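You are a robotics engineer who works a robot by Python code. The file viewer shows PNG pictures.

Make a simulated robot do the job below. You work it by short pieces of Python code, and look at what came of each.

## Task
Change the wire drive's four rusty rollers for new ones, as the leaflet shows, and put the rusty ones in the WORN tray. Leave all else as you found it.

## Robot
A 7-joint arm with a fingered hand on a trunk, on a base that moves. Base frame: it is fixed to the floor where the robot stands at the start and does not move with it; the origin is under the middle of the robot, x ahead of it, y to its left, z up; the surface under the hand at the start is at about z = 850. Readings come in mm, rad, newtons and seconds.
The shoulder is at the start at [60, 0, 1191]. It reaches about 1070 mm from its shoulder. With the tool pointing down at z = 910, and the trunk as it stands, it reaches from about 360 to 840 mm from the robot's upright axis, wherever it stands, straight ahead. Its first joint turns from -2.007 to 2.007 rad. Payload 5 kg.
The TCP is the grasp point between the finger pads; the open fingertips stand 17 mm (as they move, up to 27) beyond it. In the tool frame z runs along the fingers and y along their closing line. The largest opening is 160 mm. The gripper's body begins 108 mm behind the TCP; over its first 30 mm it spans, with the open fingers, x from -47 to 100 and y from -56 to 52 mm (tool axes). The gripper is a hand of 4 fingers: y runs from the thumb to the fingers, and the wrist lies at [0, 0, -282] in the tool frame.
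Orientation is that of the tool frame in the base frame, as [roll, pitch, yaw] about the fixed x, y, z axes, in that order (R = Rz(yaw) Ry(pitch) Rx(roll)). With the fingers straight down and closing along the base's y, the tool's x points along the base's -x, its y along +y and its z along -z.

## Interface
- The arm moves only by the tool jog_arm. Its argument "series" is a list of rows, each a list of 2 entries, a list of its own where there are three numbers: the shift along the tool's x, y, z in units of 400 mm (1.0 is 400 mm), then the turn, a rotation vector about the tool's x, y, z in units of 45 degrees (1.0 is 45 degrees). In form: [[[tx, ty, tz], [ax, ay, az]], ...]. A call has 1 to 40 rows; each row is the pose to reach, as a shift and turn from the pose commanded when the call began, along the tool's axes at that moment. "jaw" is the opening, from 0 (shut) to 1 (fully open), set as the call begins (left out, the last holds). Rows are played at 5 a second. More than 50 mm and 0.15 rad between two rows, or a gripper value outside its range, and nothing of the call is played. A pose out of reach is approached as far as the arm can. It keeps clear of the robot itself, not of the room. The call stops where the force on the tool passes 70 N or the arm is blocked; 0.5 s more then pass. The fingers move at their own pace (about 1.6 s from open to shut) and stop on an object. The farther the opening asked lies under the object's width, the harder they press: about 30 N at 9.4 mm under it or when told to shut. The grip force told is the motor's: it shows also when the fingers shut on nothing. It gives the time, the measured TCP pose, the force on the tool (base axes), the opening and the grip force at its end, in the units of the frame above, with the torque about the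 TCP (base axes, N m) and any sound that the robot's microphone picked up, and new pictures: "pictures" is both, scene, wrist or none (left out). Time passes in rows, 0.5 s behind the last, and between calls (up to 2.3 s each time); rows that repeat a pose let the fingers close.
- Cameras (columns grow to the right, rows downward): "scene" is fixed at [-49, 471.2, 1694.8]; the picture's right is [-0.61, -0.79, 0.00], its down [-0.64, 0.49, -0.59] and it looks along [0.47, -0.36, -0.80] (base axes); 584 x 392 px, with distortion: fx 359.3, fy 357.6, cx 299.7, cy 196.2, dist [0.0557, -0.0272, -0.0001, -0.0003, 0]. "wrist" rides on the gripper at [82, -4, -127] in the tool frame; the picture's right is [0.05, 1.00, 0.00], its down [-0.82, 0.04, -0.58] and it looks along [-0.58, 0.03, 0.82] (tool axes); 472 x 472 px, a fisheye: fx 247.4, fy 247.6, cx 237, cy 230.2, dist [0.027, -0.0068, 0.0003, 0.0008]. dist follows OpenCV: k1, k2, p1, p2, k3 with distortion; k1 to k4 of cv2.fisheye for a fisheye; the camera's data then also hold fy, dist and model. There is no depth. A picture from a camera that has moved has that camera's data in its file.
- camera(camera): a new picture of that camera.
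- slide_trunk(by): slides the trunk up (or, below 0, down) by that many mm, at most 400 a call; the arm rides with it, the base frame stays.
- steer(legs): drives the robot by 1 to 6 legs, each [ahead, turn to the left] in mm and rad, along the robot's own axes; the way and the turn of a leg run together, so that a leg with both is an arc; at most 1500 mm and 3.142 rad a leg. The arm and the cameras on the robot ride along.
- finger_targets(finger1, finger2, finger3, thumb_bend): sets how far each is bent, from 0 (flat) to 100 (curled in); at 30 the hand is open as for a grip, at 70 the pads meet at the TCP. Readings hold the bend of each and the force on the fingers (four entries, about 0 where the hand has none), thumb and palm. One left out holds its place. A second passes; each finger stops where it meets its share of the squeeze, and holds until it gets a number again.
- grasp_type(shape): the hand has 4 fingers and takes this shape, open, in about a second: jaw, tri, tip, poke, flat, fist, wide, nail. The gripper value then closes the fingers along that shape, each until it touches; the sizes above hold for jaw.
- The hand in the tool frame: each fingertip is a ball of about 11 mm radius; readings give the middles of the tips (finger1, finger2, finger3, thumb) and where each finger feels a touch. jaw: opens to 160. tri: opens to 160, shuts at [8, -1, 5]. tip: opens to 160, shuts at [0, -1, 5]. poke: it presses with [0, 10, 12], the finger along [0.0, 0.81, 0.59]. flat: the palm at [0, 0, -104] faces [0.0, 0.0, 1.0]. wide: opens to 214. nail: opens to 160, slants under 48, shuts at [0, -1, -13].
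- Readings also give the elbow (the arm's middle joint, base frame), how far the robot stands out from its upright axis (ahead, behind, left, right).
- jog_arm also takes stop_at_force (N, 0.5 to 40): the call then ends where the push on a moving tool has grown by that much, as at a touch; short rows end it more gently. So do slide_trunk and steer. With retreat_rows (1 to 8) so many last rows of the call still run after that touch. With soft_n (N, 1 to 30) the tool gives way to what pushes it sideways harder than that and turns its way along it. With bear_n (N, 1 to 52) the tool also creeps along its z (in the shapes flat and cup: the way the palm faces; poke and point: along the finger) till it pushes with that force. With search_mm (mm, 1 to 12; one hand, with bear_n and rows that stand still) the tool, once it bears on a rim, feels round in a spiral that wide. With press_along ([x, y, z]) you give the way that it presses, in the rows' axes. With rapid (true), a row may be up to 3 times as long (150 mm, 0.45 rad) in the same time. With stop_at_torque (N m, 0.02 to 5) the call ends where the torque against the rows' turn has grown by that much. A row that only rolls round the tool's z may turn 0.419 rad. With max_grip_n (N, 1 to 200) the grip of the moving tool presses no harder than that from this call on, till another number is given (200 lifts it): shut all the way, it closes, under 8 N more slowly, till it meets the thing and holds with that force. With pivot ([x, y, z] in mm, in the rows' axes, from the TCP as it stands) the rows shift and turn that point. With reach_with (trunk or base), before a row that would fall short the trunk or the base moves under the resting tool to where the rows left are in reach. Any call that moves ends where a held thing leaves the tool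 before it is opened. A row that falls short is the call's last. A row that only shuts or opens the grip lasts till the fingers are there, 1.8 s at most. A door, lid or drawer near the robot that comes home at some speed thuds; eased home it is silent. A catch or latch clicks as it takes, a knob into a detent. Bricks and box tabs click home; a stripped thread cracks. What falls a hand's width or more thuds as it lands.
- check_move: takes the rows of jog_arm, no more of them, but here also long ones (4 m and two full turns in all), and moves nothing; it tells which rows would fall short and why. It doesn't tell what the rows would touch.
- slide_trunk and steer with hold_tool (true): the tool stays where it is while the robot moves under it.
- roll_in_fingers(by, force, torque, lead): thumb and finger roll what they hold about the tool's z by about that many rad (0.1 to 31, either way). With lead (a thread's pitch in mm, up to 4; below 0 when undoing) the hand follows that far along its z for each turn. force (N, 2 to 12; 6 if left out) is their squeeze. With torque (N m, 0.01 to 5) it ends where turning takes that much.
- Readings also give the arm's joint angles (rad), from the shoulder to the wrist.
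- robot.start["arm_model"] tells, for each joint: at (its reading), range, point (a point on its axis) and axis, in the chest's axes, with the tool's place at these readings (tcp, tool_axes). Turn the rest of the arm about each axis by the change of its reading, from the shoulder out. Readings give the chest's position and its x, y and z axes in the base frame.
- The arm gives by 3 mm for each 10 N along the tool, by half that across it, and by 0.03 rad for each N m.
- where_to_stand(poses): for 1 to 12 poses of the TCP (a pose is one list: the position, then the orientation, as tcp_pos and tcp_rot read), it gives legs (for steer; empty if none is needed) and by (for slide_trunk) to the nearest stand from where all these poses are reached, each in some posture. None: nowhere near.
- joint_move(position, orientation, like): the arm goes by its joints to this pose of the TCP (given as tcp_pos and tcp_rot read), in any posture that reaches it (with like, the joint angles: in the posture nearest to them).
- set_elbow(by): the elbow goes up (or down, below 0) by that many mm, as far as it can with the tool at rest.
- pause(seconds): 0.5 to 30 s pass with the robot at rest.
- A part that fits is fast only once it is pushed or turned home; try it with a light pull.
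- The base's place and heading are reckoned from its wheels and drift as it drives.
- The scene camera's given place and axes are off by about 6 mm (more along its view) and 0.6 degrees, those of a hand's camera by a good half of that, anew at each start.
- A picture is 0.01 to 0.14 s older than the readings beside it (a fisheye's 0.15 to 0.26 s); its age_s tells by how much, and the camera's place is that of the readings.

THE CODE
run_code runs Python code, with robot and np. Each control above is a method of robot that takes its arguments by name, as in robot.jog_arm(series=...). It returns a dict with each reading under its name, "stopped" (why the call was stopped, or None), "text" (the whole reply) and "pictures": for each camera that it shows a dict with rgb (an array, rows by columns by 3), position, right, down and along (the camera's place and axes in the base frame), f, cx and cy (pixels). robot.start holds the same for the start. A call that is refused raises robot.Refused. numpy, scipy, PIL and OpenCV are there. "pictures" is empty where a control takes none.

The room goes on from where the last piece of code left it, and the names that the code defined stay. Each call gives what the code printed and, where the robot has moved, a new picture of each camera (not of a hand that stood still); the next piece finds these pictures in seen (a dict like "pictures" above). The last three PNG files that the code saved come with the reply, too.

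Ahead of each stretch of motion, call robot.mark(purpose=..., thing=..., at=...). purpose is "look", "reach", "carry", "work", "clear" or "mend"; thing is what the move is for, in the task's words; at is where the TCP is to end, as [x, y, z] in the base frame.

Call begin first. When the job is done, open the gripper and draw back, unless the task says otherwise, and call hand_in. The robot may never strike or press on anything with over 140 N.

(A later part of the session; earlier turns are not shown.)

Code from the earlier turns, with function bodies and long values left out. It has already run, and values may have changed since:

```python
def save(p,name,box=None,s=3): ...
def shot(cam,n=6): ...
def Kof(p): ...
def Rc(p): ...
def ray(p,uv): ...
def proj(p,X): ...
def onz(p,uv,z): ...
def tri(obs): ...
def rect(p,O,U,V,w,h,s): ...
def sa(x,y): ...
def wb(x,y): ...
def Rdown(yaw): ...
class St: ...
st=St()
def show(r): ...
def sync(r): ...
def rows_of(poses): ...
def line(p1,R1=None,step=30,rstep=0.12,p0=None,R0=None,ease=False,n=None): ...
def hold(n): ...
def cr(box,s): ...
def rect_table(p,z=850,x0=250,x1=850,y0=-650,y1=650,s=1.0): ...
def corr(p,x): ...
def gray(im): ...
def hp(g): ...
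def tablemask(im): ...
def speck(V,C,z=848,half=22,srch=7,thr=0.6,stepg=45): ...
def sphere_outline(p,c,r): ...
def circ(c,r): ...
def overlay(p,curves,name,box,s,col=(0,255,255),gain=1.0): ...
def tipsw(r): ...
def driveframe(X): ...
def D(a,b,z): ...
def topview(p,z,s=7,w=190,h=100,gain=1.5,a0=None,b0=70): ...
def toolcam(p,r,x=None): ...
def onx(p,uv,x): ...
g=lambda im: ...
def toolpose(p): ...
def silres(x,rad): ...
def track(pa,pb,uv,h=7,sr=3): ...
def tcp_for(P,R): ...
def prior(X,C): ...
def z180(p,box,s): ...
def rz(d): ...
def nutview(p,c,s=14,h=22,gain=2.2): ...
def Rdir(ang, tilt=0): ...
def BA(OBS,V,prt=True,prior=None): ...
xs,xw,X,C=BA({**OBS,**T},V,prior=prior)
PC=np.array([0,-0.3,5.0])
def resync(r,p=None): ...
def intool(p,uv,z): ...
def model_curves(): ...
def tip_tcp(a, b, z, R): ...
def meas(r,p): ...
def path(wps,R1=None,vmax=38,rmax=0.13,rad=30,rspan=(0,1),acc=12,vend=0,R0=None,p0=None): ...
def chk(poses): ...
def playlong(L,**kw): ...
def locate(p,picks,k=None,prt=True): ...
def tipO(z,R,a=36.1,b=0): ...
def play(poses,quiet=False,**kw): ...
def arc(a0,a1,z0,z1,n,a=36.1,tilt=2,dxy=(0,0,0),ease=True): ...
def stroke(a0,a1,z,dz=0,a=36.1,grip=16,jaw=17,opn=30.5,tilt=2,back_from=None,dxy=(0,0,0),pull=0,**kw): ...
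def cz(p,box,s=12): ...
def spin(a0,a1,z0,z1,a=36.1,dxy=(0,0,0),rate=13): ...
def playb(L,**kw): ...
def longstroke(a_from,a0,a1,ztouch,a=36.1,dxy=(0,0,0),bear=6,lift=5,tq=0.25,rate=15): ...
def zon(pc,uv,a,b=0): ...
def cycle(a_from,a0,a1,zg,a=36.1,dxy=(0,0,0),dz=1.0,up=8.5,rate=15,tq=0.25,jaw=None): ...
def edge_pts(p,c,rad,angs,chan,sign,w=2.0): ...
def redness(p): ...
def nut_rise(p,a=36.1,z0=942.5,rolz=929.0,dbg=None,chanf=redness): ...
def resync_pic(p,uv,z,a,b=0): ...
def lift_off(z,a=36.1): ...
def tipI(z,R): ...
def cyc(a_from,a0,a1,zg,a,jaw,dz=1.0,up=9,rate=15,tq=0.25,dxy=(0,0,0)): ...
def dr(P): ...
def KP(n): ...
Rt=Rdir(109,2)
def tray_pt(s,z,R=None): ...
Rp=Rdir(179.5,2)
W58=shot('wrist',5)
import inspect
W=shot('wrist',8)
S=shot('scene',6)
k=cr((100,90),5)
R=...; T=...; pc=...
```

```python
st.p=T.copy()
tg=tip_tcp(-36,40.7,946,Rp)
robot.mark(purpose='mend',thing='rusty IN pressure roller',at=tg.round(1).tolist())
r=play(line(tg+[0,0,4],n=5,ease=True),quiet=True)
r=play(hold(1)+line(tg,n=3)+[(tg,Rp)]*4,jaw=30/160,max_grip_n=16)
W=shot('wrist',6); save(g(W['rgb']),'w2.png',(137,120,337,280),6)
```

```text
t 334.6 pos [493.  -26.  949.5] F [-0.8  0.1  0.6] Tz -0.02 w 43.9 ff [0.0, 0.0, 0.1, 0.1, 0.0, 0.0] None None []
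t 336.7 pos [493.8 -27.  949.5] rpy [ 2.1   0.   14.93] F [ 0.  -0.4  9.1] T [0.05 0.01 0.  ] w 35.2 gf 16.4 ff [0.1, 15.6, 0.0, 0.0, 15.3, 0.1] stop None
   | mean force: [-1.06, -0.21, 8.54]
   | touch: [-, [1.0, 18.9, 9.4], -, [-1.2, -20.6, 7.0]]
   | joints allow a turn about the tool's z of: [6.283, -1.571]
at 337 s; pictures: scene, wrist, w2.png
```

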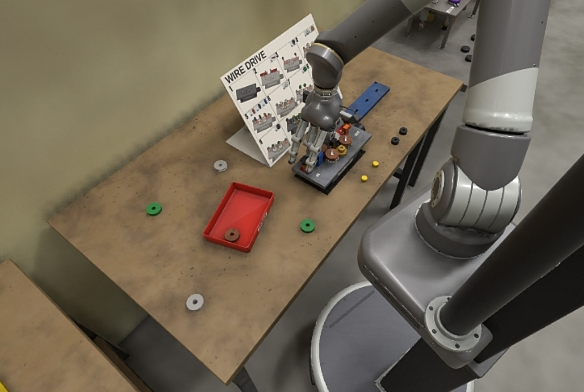

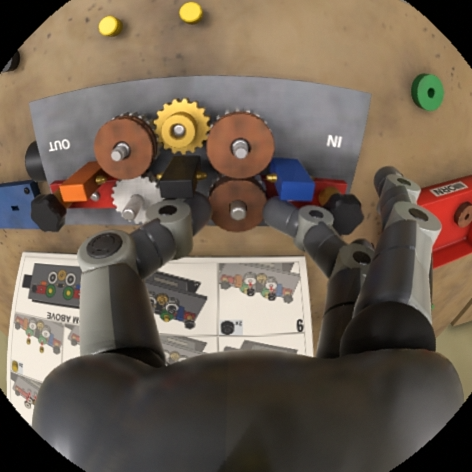

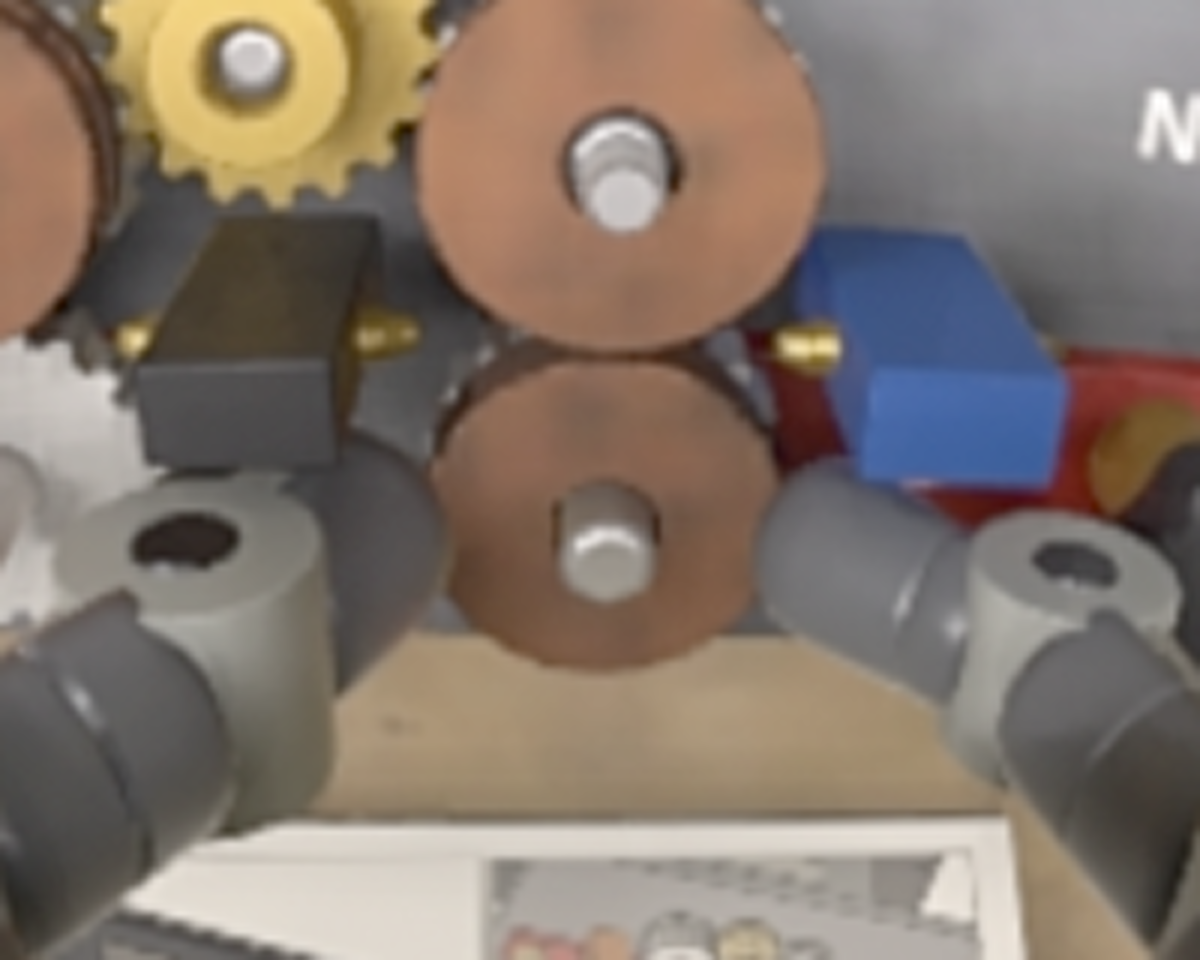

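```python
r=play(hold(2),jaw=40.5/160,quiet=True)
r=play(hold(4),jaw=30/160,max_grip_n=16)
W=shot('wrist',6); save(g(W['rgb']),'w2.png',(137,120,337,280),6)
```

```text
t 338.9 pos [494.2 -27.1 950. ] F [0.2 0.4 1. ] Tz -0.02 w 40.2 ff [0.1, 0.0, 0.0, 0.0, 0.1, 0.0] None None []
t 340.4 pos [495.7 -28.  953.3] rpy [ 2.33 -0.11 14.87] F [1.7 0.  7.9] T [ 0.15  0.06 -0.02] w 32.9 gf 11.4 ff [0.1, 14.0, 0.1, 0.0, 7.1, 0.0] stop None
   | mean force: [0.03, -0.01, 4.21]
   | touch: [-, [1.6, 20.4, 14.6], -, [-1.2, -20.2, 7.5]]
   | joints allow a turn about the tool's z of: [6.283, -1.571]
at 340 s; pictures: scene, wrist, w2.png
```

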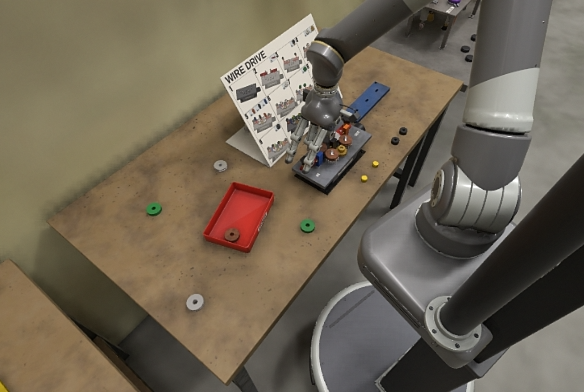

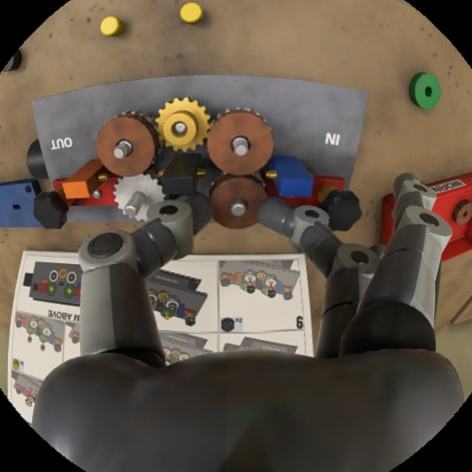

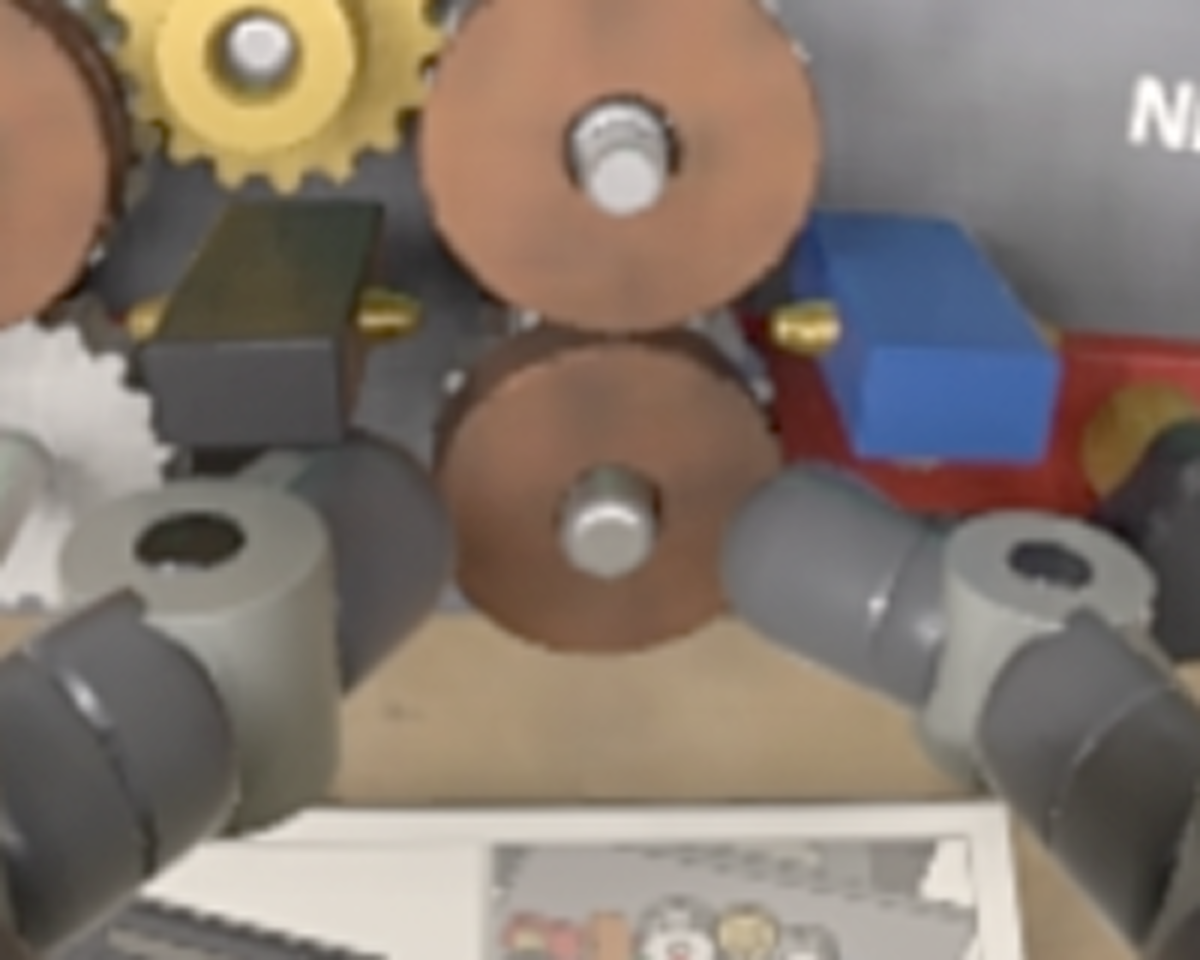

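```python
k=cr((137,120),6)
save(g(W['rgb']),'w2.png',(100,100,360,270),5)
print(st.last['text'])
T,R,pc=locate(W,{'pinI':(607,537),'shI':(623,183),'hub':(258,47),(-80,26.3,954):(1043,456),(-60,26.3,954):(862,455),(10,26.3,954):(163,442),(-10,26.3,954):(338,441)},k)
im=overlay(pc,model_curves(),'ov.png',(100,100,360,270),5,gain=1.5)
```

```text
time_s: 340.4
tcp_pos: [495.7, -28.0, 953.3]
tcp_rot: [3.101, 0.002, -2.882]
contact_force: [1.7, 0.0, 7.9]
mean force: [0.03, -0.01, 4.21]
ft_torque: [0.15, 0.06, -0.02]
width: 32.9
gripper_force: 11.4
shape: tip
bend: [15.0, 65.0, 17.0, 62.0]
finger forces: [0.1, 14.0, 0.1, 0.0, 7.1, 0.0]
fingertips: [[30.2, 108.8, -3.4], [1.0, 21.4, 3.6], [-30.3, 107.0, -2.5], [-0.3, -29.6, 3.5]]
touch: [-, [1.6, 20.4, 14.6], -, [-1.2, -20.2, 7.5]]
joint angles: [0.873, 0.578, 0.923, 2.147, -0.86, 0.86, -1.59]
elbow: [231.7, -158.6, 1502.5]
joints allow a turn about the tool's z of: [6.283, -1.571]
trunk travel left (down, up): [-800.0, 190.0]
robot x, y, heading: [-0.8, -3.1, 0.0]
stands out: [560.0, 302.0, 345.0, 345.0]
chest position: [-0.1, 0.6, 1190.9]
chest axes: [[1.0, 0.0, 0.0003], [0.0, 1.0, 0.0], [-0.0003, 0.0, 1.0]]
res [[0.2, 0.8], [0.4, -1.4], [-0.5, 0.4], [-0.1, 0.4], [-1.3, -0.6], [-1.1, 0.2], [2.4, 0.3]] 
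tool [495.21 -28.04 953.34] drive uv [-35.96  41.95] pic [494.53 -26.5  952.09] true-cmd [1.25 0.17 7.34] rpy [ 2.08 -0.13 15.07]
at 340 s; pictures: w2.png, ov.png
```

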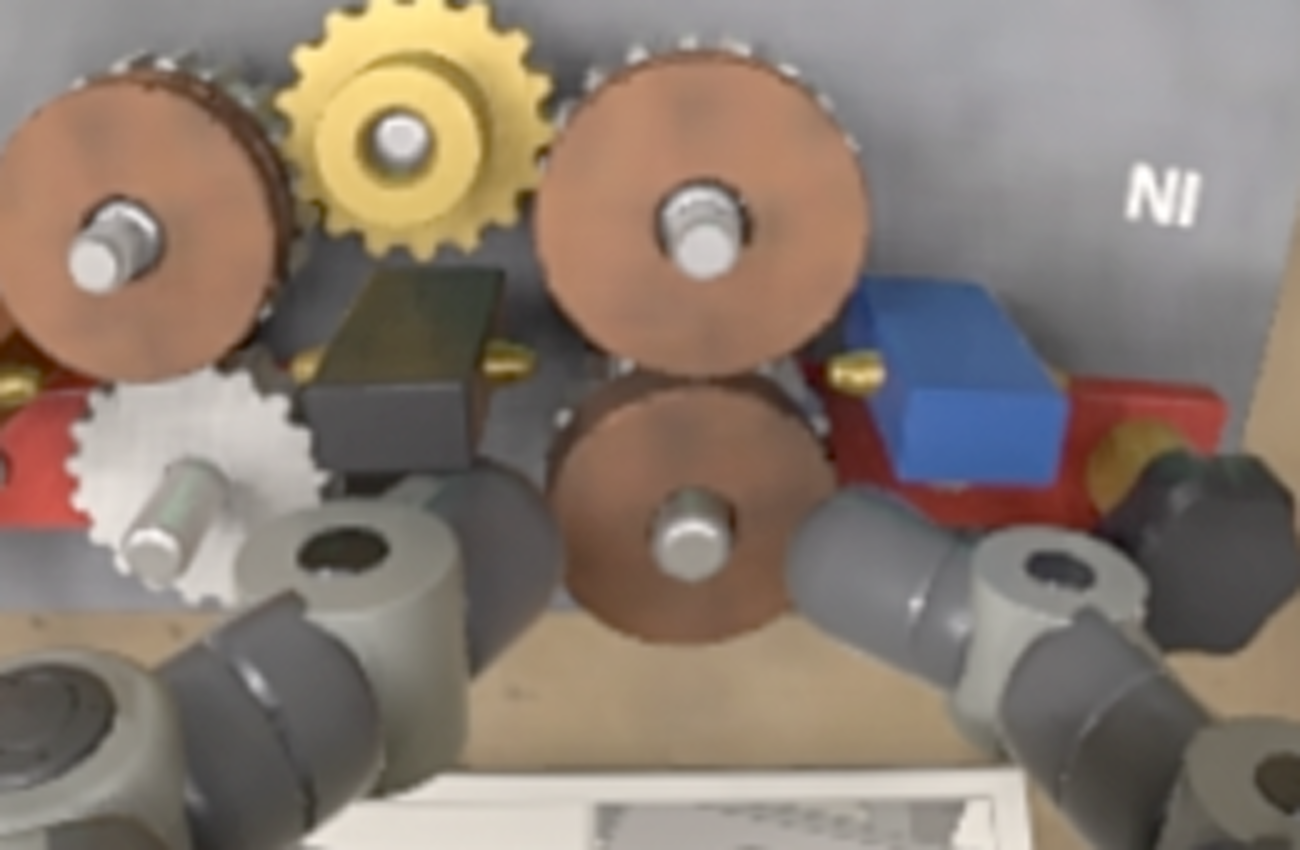

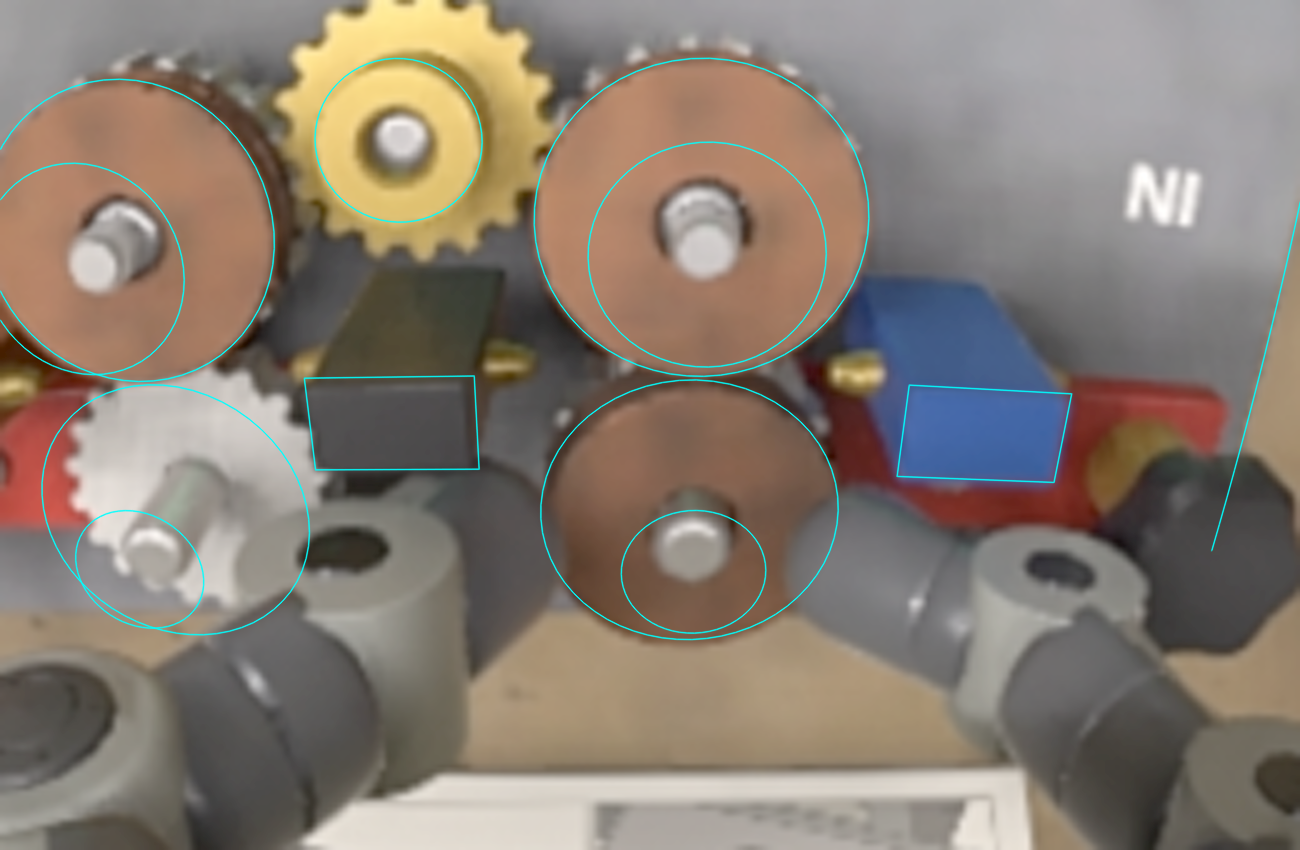

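```python
def onx(p,uv,x):
    p0=corr(p,xw); tp,R_=toolpose(p); o=R_.inv().apply(p0['position']-tp); d=R_.inv().apply(ray(p0,np.array(uv))); return o+d*(x-o[0])/d[0]
k5=cr((100,100),5)
for n,q,xs_ in[('thumb knuckle',(343,551),(12,14,16)),('finger knuckle',(1060,570),(9,11,13)),('thumb k edge L',(237,560),(14,)),('thumb k edge R',(460,560),(14,)),('finger k edge L',(972,560),(11,)),('finger k edge R',(1147,590),(11,)),('thumb joint2',(35,712),(14,))]:
    print(n,[onx(W,k5(*q),x).round(1).tolist() for x in xs_])
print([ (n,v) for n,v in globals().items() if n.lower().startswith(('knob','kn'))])
```

```text
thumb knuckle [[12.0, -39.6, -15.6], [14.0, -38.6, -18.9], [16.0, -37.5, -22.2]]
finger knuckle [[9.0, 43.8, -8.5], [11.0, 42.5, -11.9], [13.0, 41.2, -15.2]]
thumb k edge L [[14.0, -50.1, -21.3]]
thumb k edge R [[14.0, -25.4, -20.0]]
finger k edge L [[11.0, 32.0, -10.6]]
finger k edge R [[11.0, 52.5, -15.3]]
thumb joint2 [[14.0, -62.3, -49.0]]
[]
at 340 s; pictures: none, as the robot has not moved
```

```python
st.p=T.copy(); st.R=R
R5=Rdir(180,5.5)
tg=tip_tcp(-36,40.7,952,R5)
r=play(hold(1)+line(tg,R5,n=3)+[(tg,R5)]*2,jaw=43.5/160)
W=shot('wrist',8); save(g(W['rgb']),'w2.png',(90,100,350,270),5)
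print(r['fingertips'])
```

```text
t 343.3 pos [493.9 -26.6 944.4] rpy [ 5.42 -0.11 15.39] F [ 0.8 -0.9 -0.5] T [ 0.02 -0.04 -0.02] w 42.3 gf 0.0 ff [0.0, 0.3, 0.0, 0.1, 0.1, 0.0] stop None
   | mean force: [-0.25, -0.74, 0.55]
   | touch: [-, [-2.1, 57.2, -2.9], -, -]
   | joints allow a turn about the tool's z of: [6.283, -1.571]
[[30.2, 124.8, -15.1], [0.0, 32.4, 6.3], [-29.3, 125.2, -14.9], [-0.2, -35.3, 4.9]]
at 343 s; pictures: scene, wrist, w2.png
```

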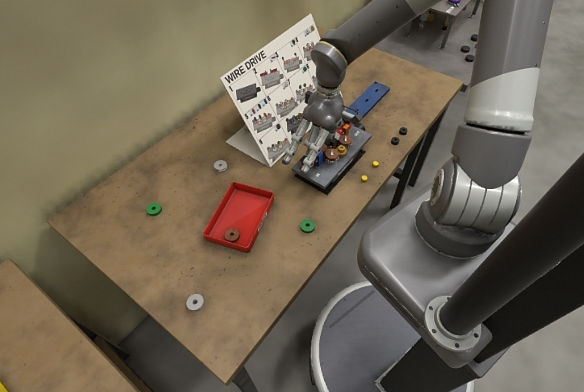

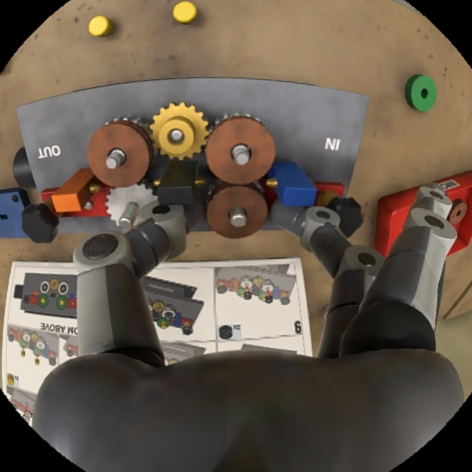

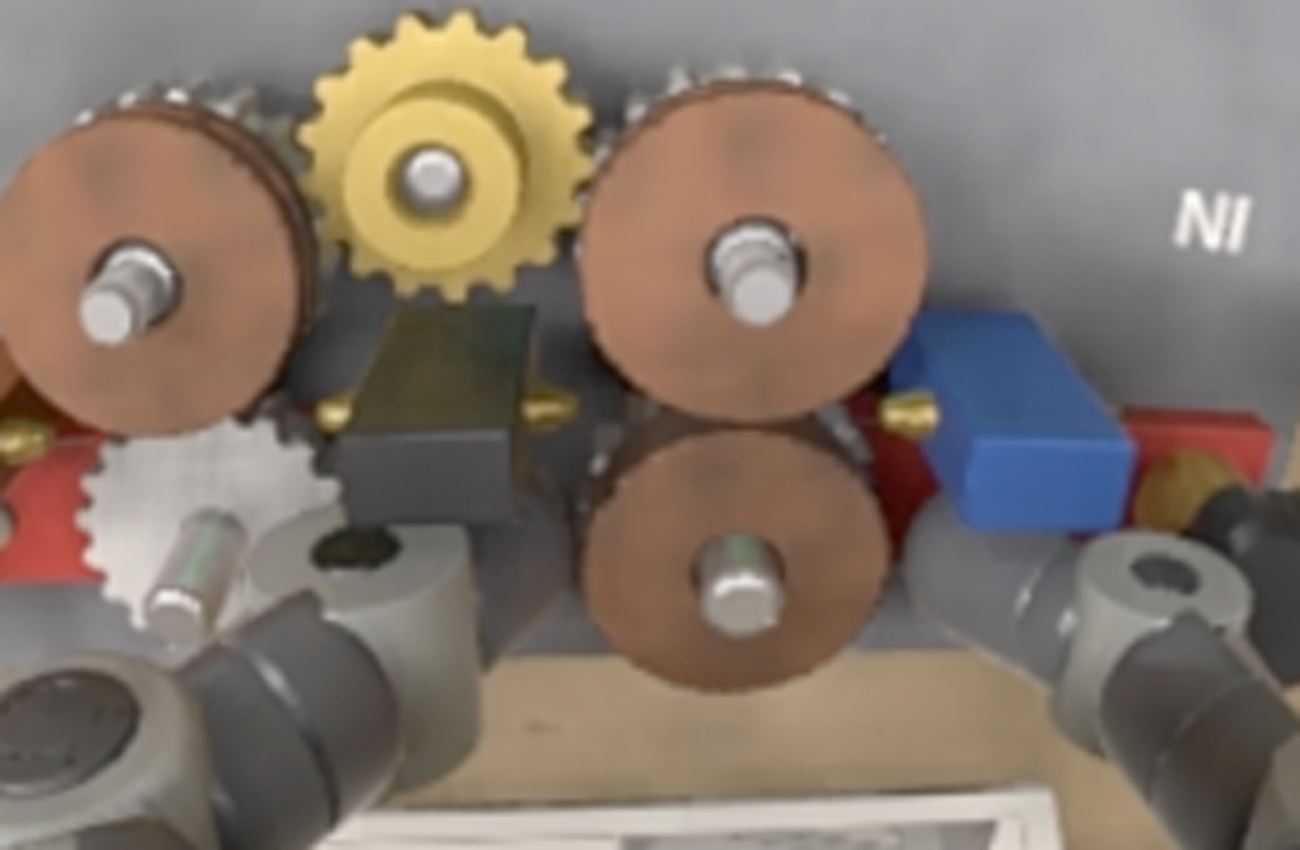

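```python
k=cr((90,100),5)
T,R,pc=locate(W,{'pinI':(742,604),'pinO':(176,617),'shO':(106,317),'shI':(760,291),'hub':(433,182),'IN':(1213,221),(-80,26.3,954):(1118,531)},k)
im=overlay(pc,model_curves(),'ov.png',(90,100,350,270),5,gain=1.5)
print('roller top centre in tool',R.inv().apply(D(-36,40.8,940)-T))
```

```text
res [[0.3, 0.5], [-0.1, 0.1], [0.2, -0.5], [0.4, 0.4], [-0.6, 0.2], [0.1, -0.0], [-0.3, -0.6]] 
tool [492.64 -28.59 944.54] drive uv [-36.12  39.33] pic [492.6 -28.6 943.2] true-cmd [-1.4  -0.08 -7.46] rpy [ 5.26 -0.06 15.4 ]
roller top centre in tool [-1.47 -0.53  4.52]
at 343 s; pictures: ov.png
```

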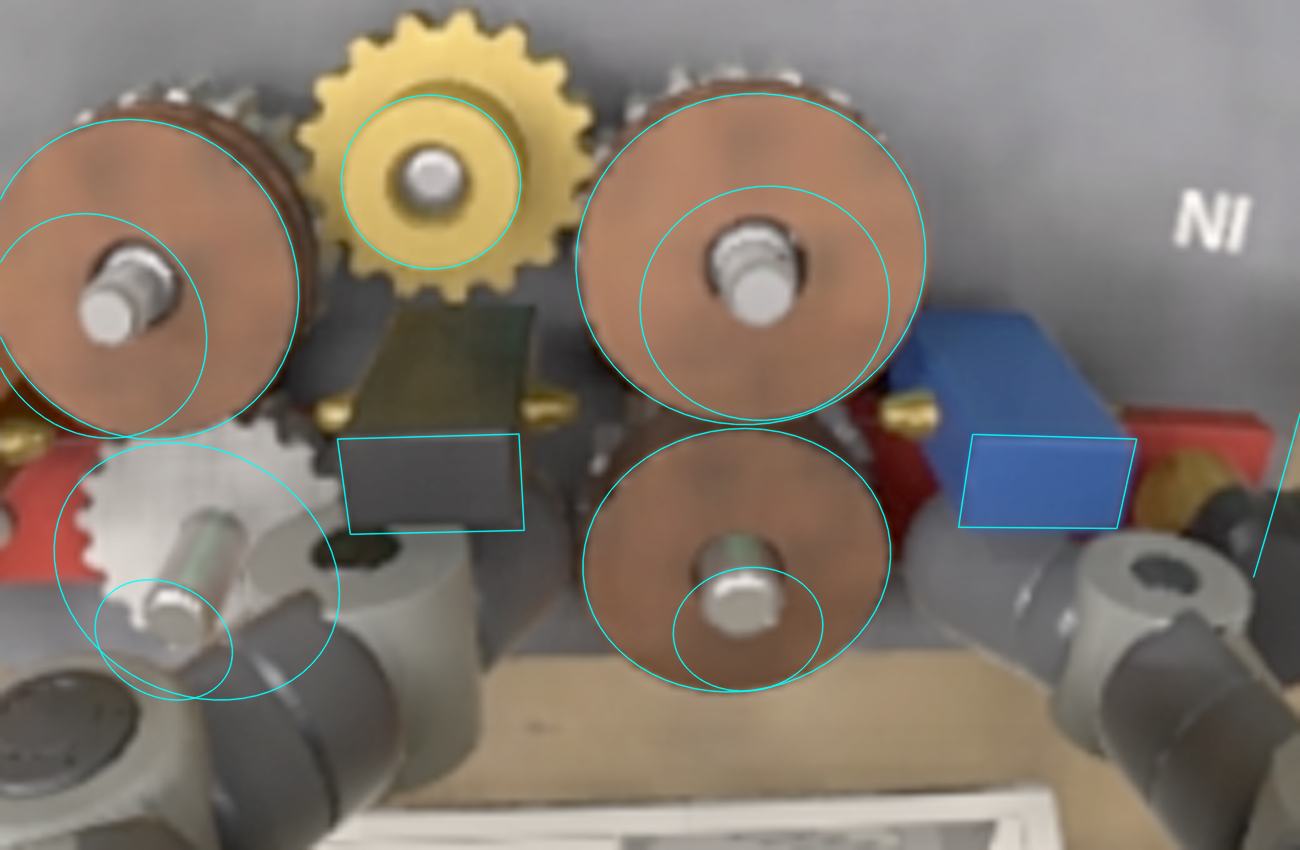

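```python
st.p=T.copy()
tg=tip_tcp(-36,40.65,944.5,R5)
r=play([(tg,R5)]*6,jaw=30/160,max_grip_n=16)
W=shot('wrist',6); save(g(W['rgb']),'w2.png',(90,100,350,270),5)
print(r['fingertips'])
```

```text
t 344.9 pos [494.4 -27.1 943.6] rpy [ 5.36 -0.17 15.33] F [ 0.7 -0.3 -0.2] T [-0.02 -0.02  0.02] w 35.1 gf 15.8 ff [0.0, 14.0, 0.0, 0.1, 14.2, 0.1] stop None
   | mean force: [-0.13, -0.61, 0.01]
   | touch: [-, [1.2, 19.0, 5.5], -, [-0.5, -20.0, 4.6]]
   | joints allow a turn about the tool's z of: [6.283, -1.571]
[[29.8, 101.0, 1.4], [0.1, 26.9, 6.2], [-30.1, 101.5, 1.9], [-0.1, -28.6, 3.6]]
at 345 s; pictures: scene, wrist, w2.png
```

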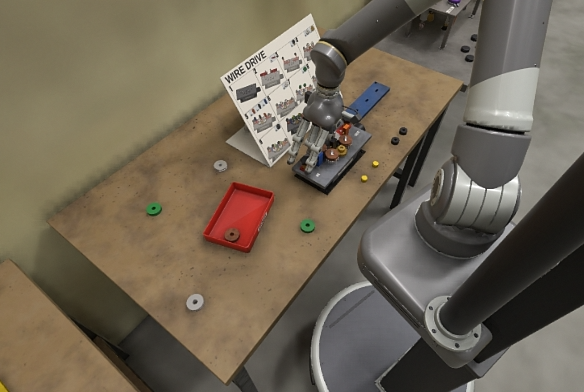

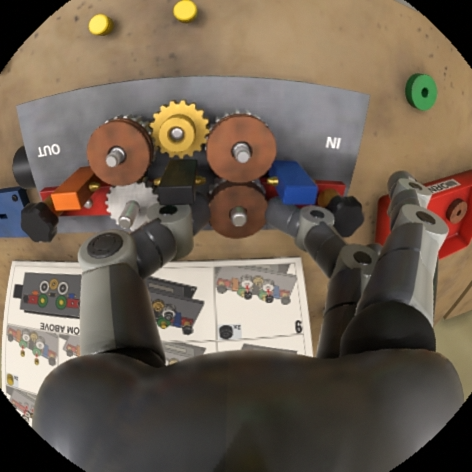

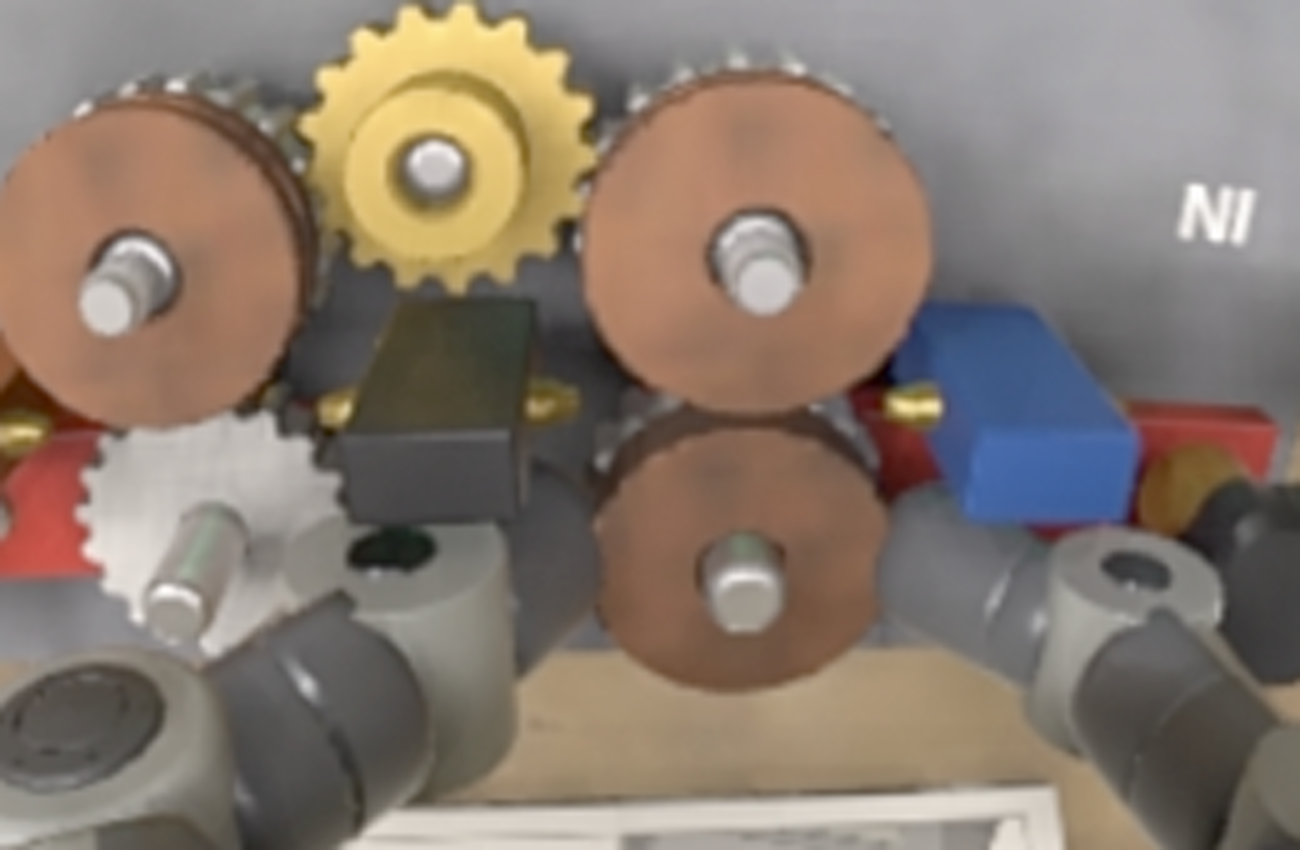

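```python
robot.mark(purpose='carry',thing='rusty IN pressure roller to the WORN tray',at=tray_pt(21,874).round(1).tolist())
r=play(line(st.p+[0,0,24],n=12),stop_at_force=7)
if not r['stopped'] and r['width']>33:
    L=path([st.p+[0,0,32],tray_pt(21,985),tray_pt(21,915)],Rt,rspan=(0.1,0.8),rad=35)
    print(len(L))
    r=play(L+[L[-1]]*2)
W=shot('wrist',4); save(g(W['rgb']),'w.png',None,2)
```

```text
t 347.6 pos [494.2 -26.4 969.8] rpy [ 5.36 -0.17 15.33] F [-0.5 -0.6 -0.9] T [ 0.01 -0.05  0.01] w 35.1 gf 16.4 ff [0.0, 14.1, 0.0, 0.0, 14.2, 0.1] stop None
   | touch: [-, [0.7, 19.4, 5.6], -, [-0.8, -19.3, 5.1]]
   | joints allow a turn about the tool's z of: [6.283, -1.571]
16
t 351.3 pos [464.2 283.9 912.8] rpy [  1.92  -0.11 -55.55] F [ 0.4  0.9 -1.1] T [-0.04  0.02  0.01] w 35.0 gf 16.4 ff [0.0, 14.0, 0.0, 0.0, 14.1, 0.0] stop None
   | mean force: [0.63, 0.13, -1.45]
   | touch: [-, [1.9, 18.1, 4.5], -, [-0.4, -19.0, 4.9]]
   | joints allow a turn about the tool's z of: [4.712, -3.491]
at 351 s; pictures: scene, wrist, w.png
```

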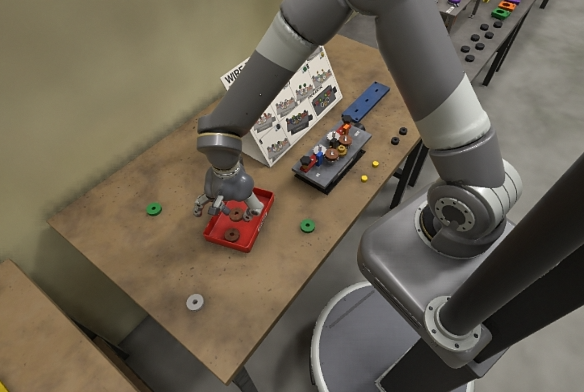

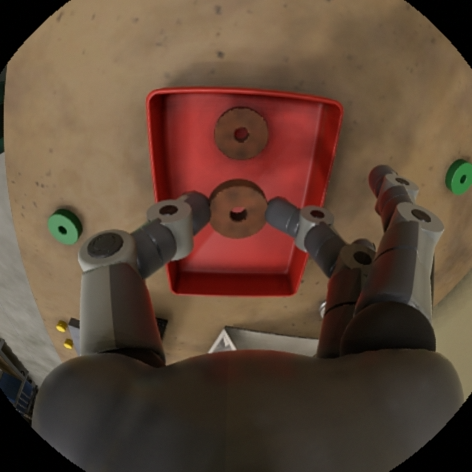

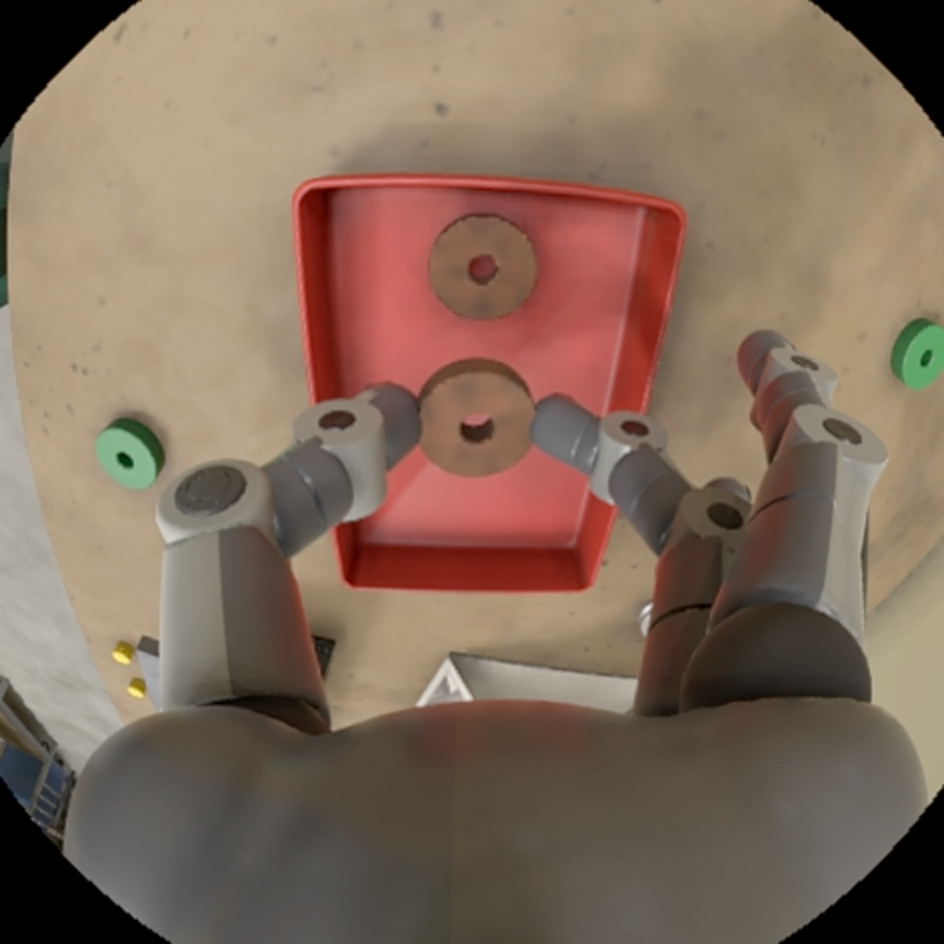

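```python
r=play(line(tray_pt(20,881),n=3)[:],quiet=True)
r=play(line(tray_pt(20,872),n=4),stop_at_force=2.5,quiet=True)
robot.mark(purpose='clear',thing='rusty IN pressure roller',at=(st.p+[0,0,50]).round(1).tolist())
r=play(hold(2)+line(st.p+[0,0,3],n=1),jaw=44.5/160,quiet=True)
Rd=Rdir(68,4)
hv=tip_tcp(-36.1,0,974,Rd)
robot.mark(purpose='reach',thing='rusty IN drive roller',at=tip_tcp(-36.1,0,947.5,Rd).round(1).tolist())
L=path([st.p+[0,0,75],hv+[0,90,25],hv+[0,0,25],hv],Rd,rspan=(0.15,0.85),rad=30)
print(len(L))
r=play(L+[L[-1]]*2)
W=shot('wrist',8); save(g(W['rgb']),'w2.png',(110,90,370,280),5); save(seen['scene'] if False else shot('scene',3),'s.png',(130,90,420,330),4)
```

```text
t 352.4 pos [464.4 283.3 880.4] F [-0.7 -0.2 -0.4] Tz 0.0 w 35.0 ff [0.0, 14.1, 0.0, 0.0, 14.0, 0.0] [None, [1.1, 19.7, 4.7], None, [-1.5, -18.8, 5.1]] None []
t 353.9 pos [465.7 283.6 873.2] F [ 1.  -0.5  0.8] Tz 0.04 w 35.2 ff [0.0, 15.0, 0.0, 0.0, 16.7, 0.0] [None, [0.7, 19.8, 4.4], None, [0.4, -21.4, 6.0]] stopped in row 4: the force on the tool changed by as much as was asked; the commanded pose now lies on the row's line, as far along as the tool got []
t 355.6 pos [464.6 284.3 876.5] F [0.  0.1 0. ] Tz -0.04 w 44.3 ff [0.0, 0.1, 0.1, 0.1, 0.0, 0.0] None None []
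14
t 358.9 pos [455.8 -37.4 974.1] rpy [  4.04  -0.06 -96.58] F [0.4 0.3 0.3] T [-0.01 -0.01  0.01] w 44.9 gf 0.1 ff [0.1, 0.1, 0.0, 0.1, 0.0, 0.1] stop None
   | mean force: [0.19, 0.29, -0.54]
   | joints allow a turn about the tool's z of: [5.061, -3.665]
at 359 s; pictures: scene, wrist, w2.png, s.png
```

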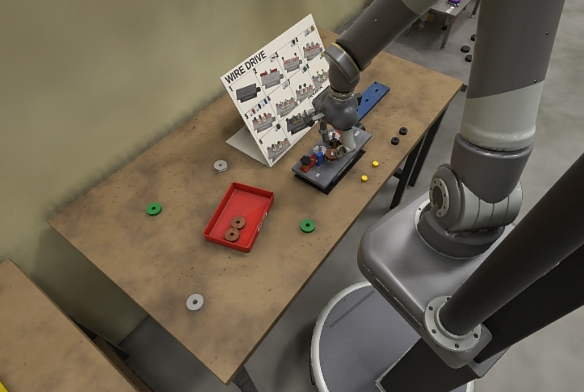

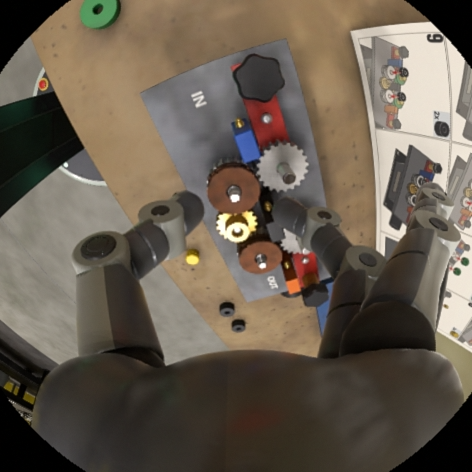

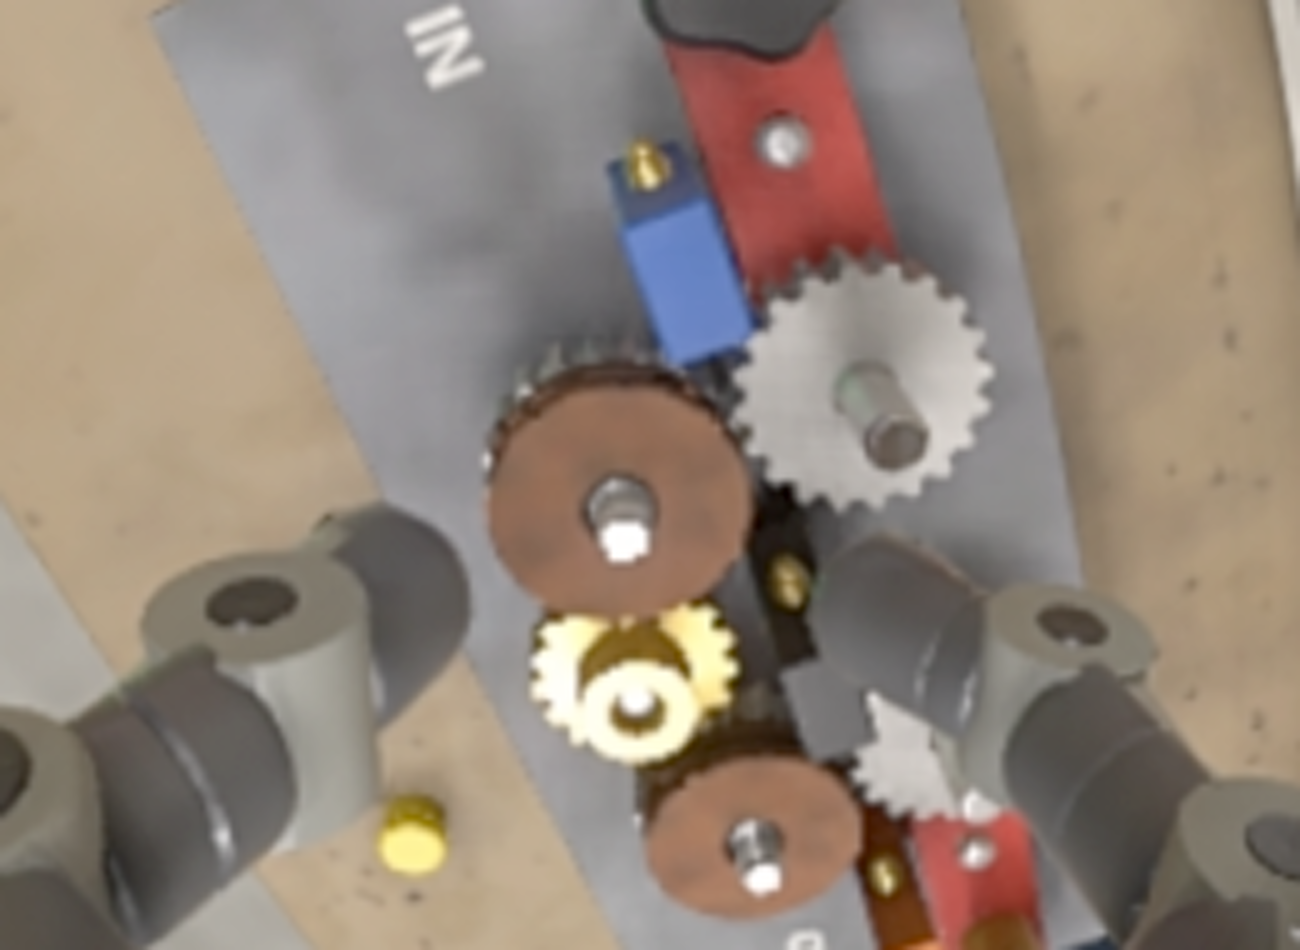

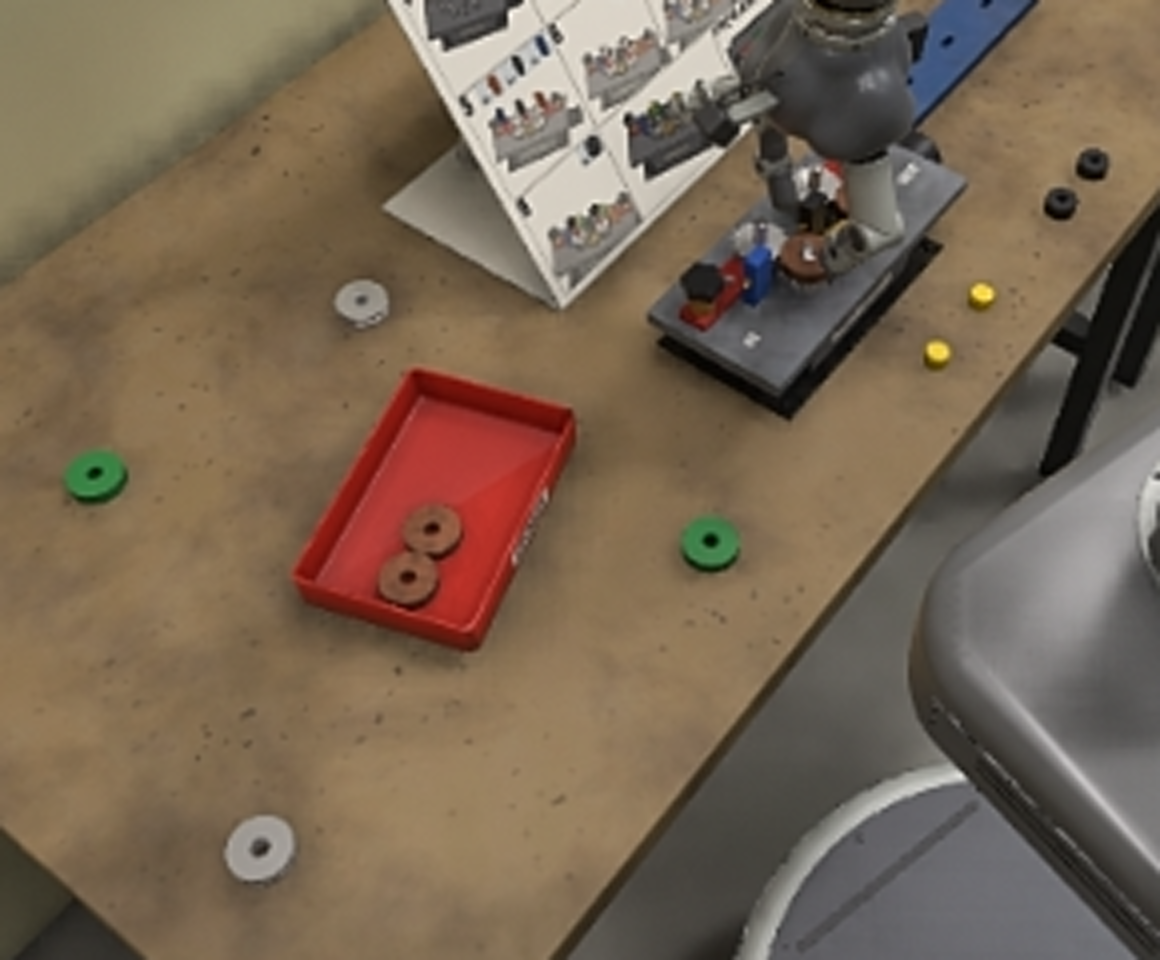

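```python
k=cr((110,90),5)
T,R,pc=locate(W,{'pinI':(897,442),'shO':(764,877),'shI':(623,541),'hub':(641,714),'IN':(443,47),(-80,14.5,954):(621,231),(-80,26.3,954):(710,201),(-60,14.5,954):(672,367)},k)
cs=model_curves()
def tipc(R_,Tp,y,z,r): 
    c=Tp+R_.apply([0,y,z]); return circ(c,r)
tg=tip_tcp(-36.1,0,947.5,Rd)
cs2=[tipc(Rd,tg,32.4,6.3,10.5),tipc(Rd,tg,-35,4,12)]
im=overlay(pc,[circ(D(-36.1,0,940),20),circ(D(36.1,0,940),20),circ(D(-36,40.8,929),21.5),circ(D(-36,40.8,941),4)]+cs[8:11]+cs2,'ov.png',(160,110,330,270),8,gain=1.5)
for z in (933,935,937): print(z,dr(onz(pc,np.array(k(793,592)),z)),dr(onz(pc,np.array(k(790,570)),z)))
```

```text
res [[0.0, 1.0], [0.1, 0.2], [0.7, -0.3], [-0.2, -0.7], [0.0, 0.2], [-0.4, -0.3], [-0.0, -0.6], [-0.1, 0.6]] 
tool [455.29 -38.56 974.24] drive uv [-36.47   0.67] pic [454.07 -37.39 974.29] true-cmd [0.6  0.53 0.24] rpy [  4.1   -0.11 -96.49]
933 [ -8.38  20.16 933.  ] [-12.59  20.82 933.  ]
935 [ -9.66  20.16 935.  ] [-13.81  20.81 935.  ]
937 [-10.93  20.15 937.  ] [-15.04  20.8  937.  ]
at 359 s; pictures: ov.png
```

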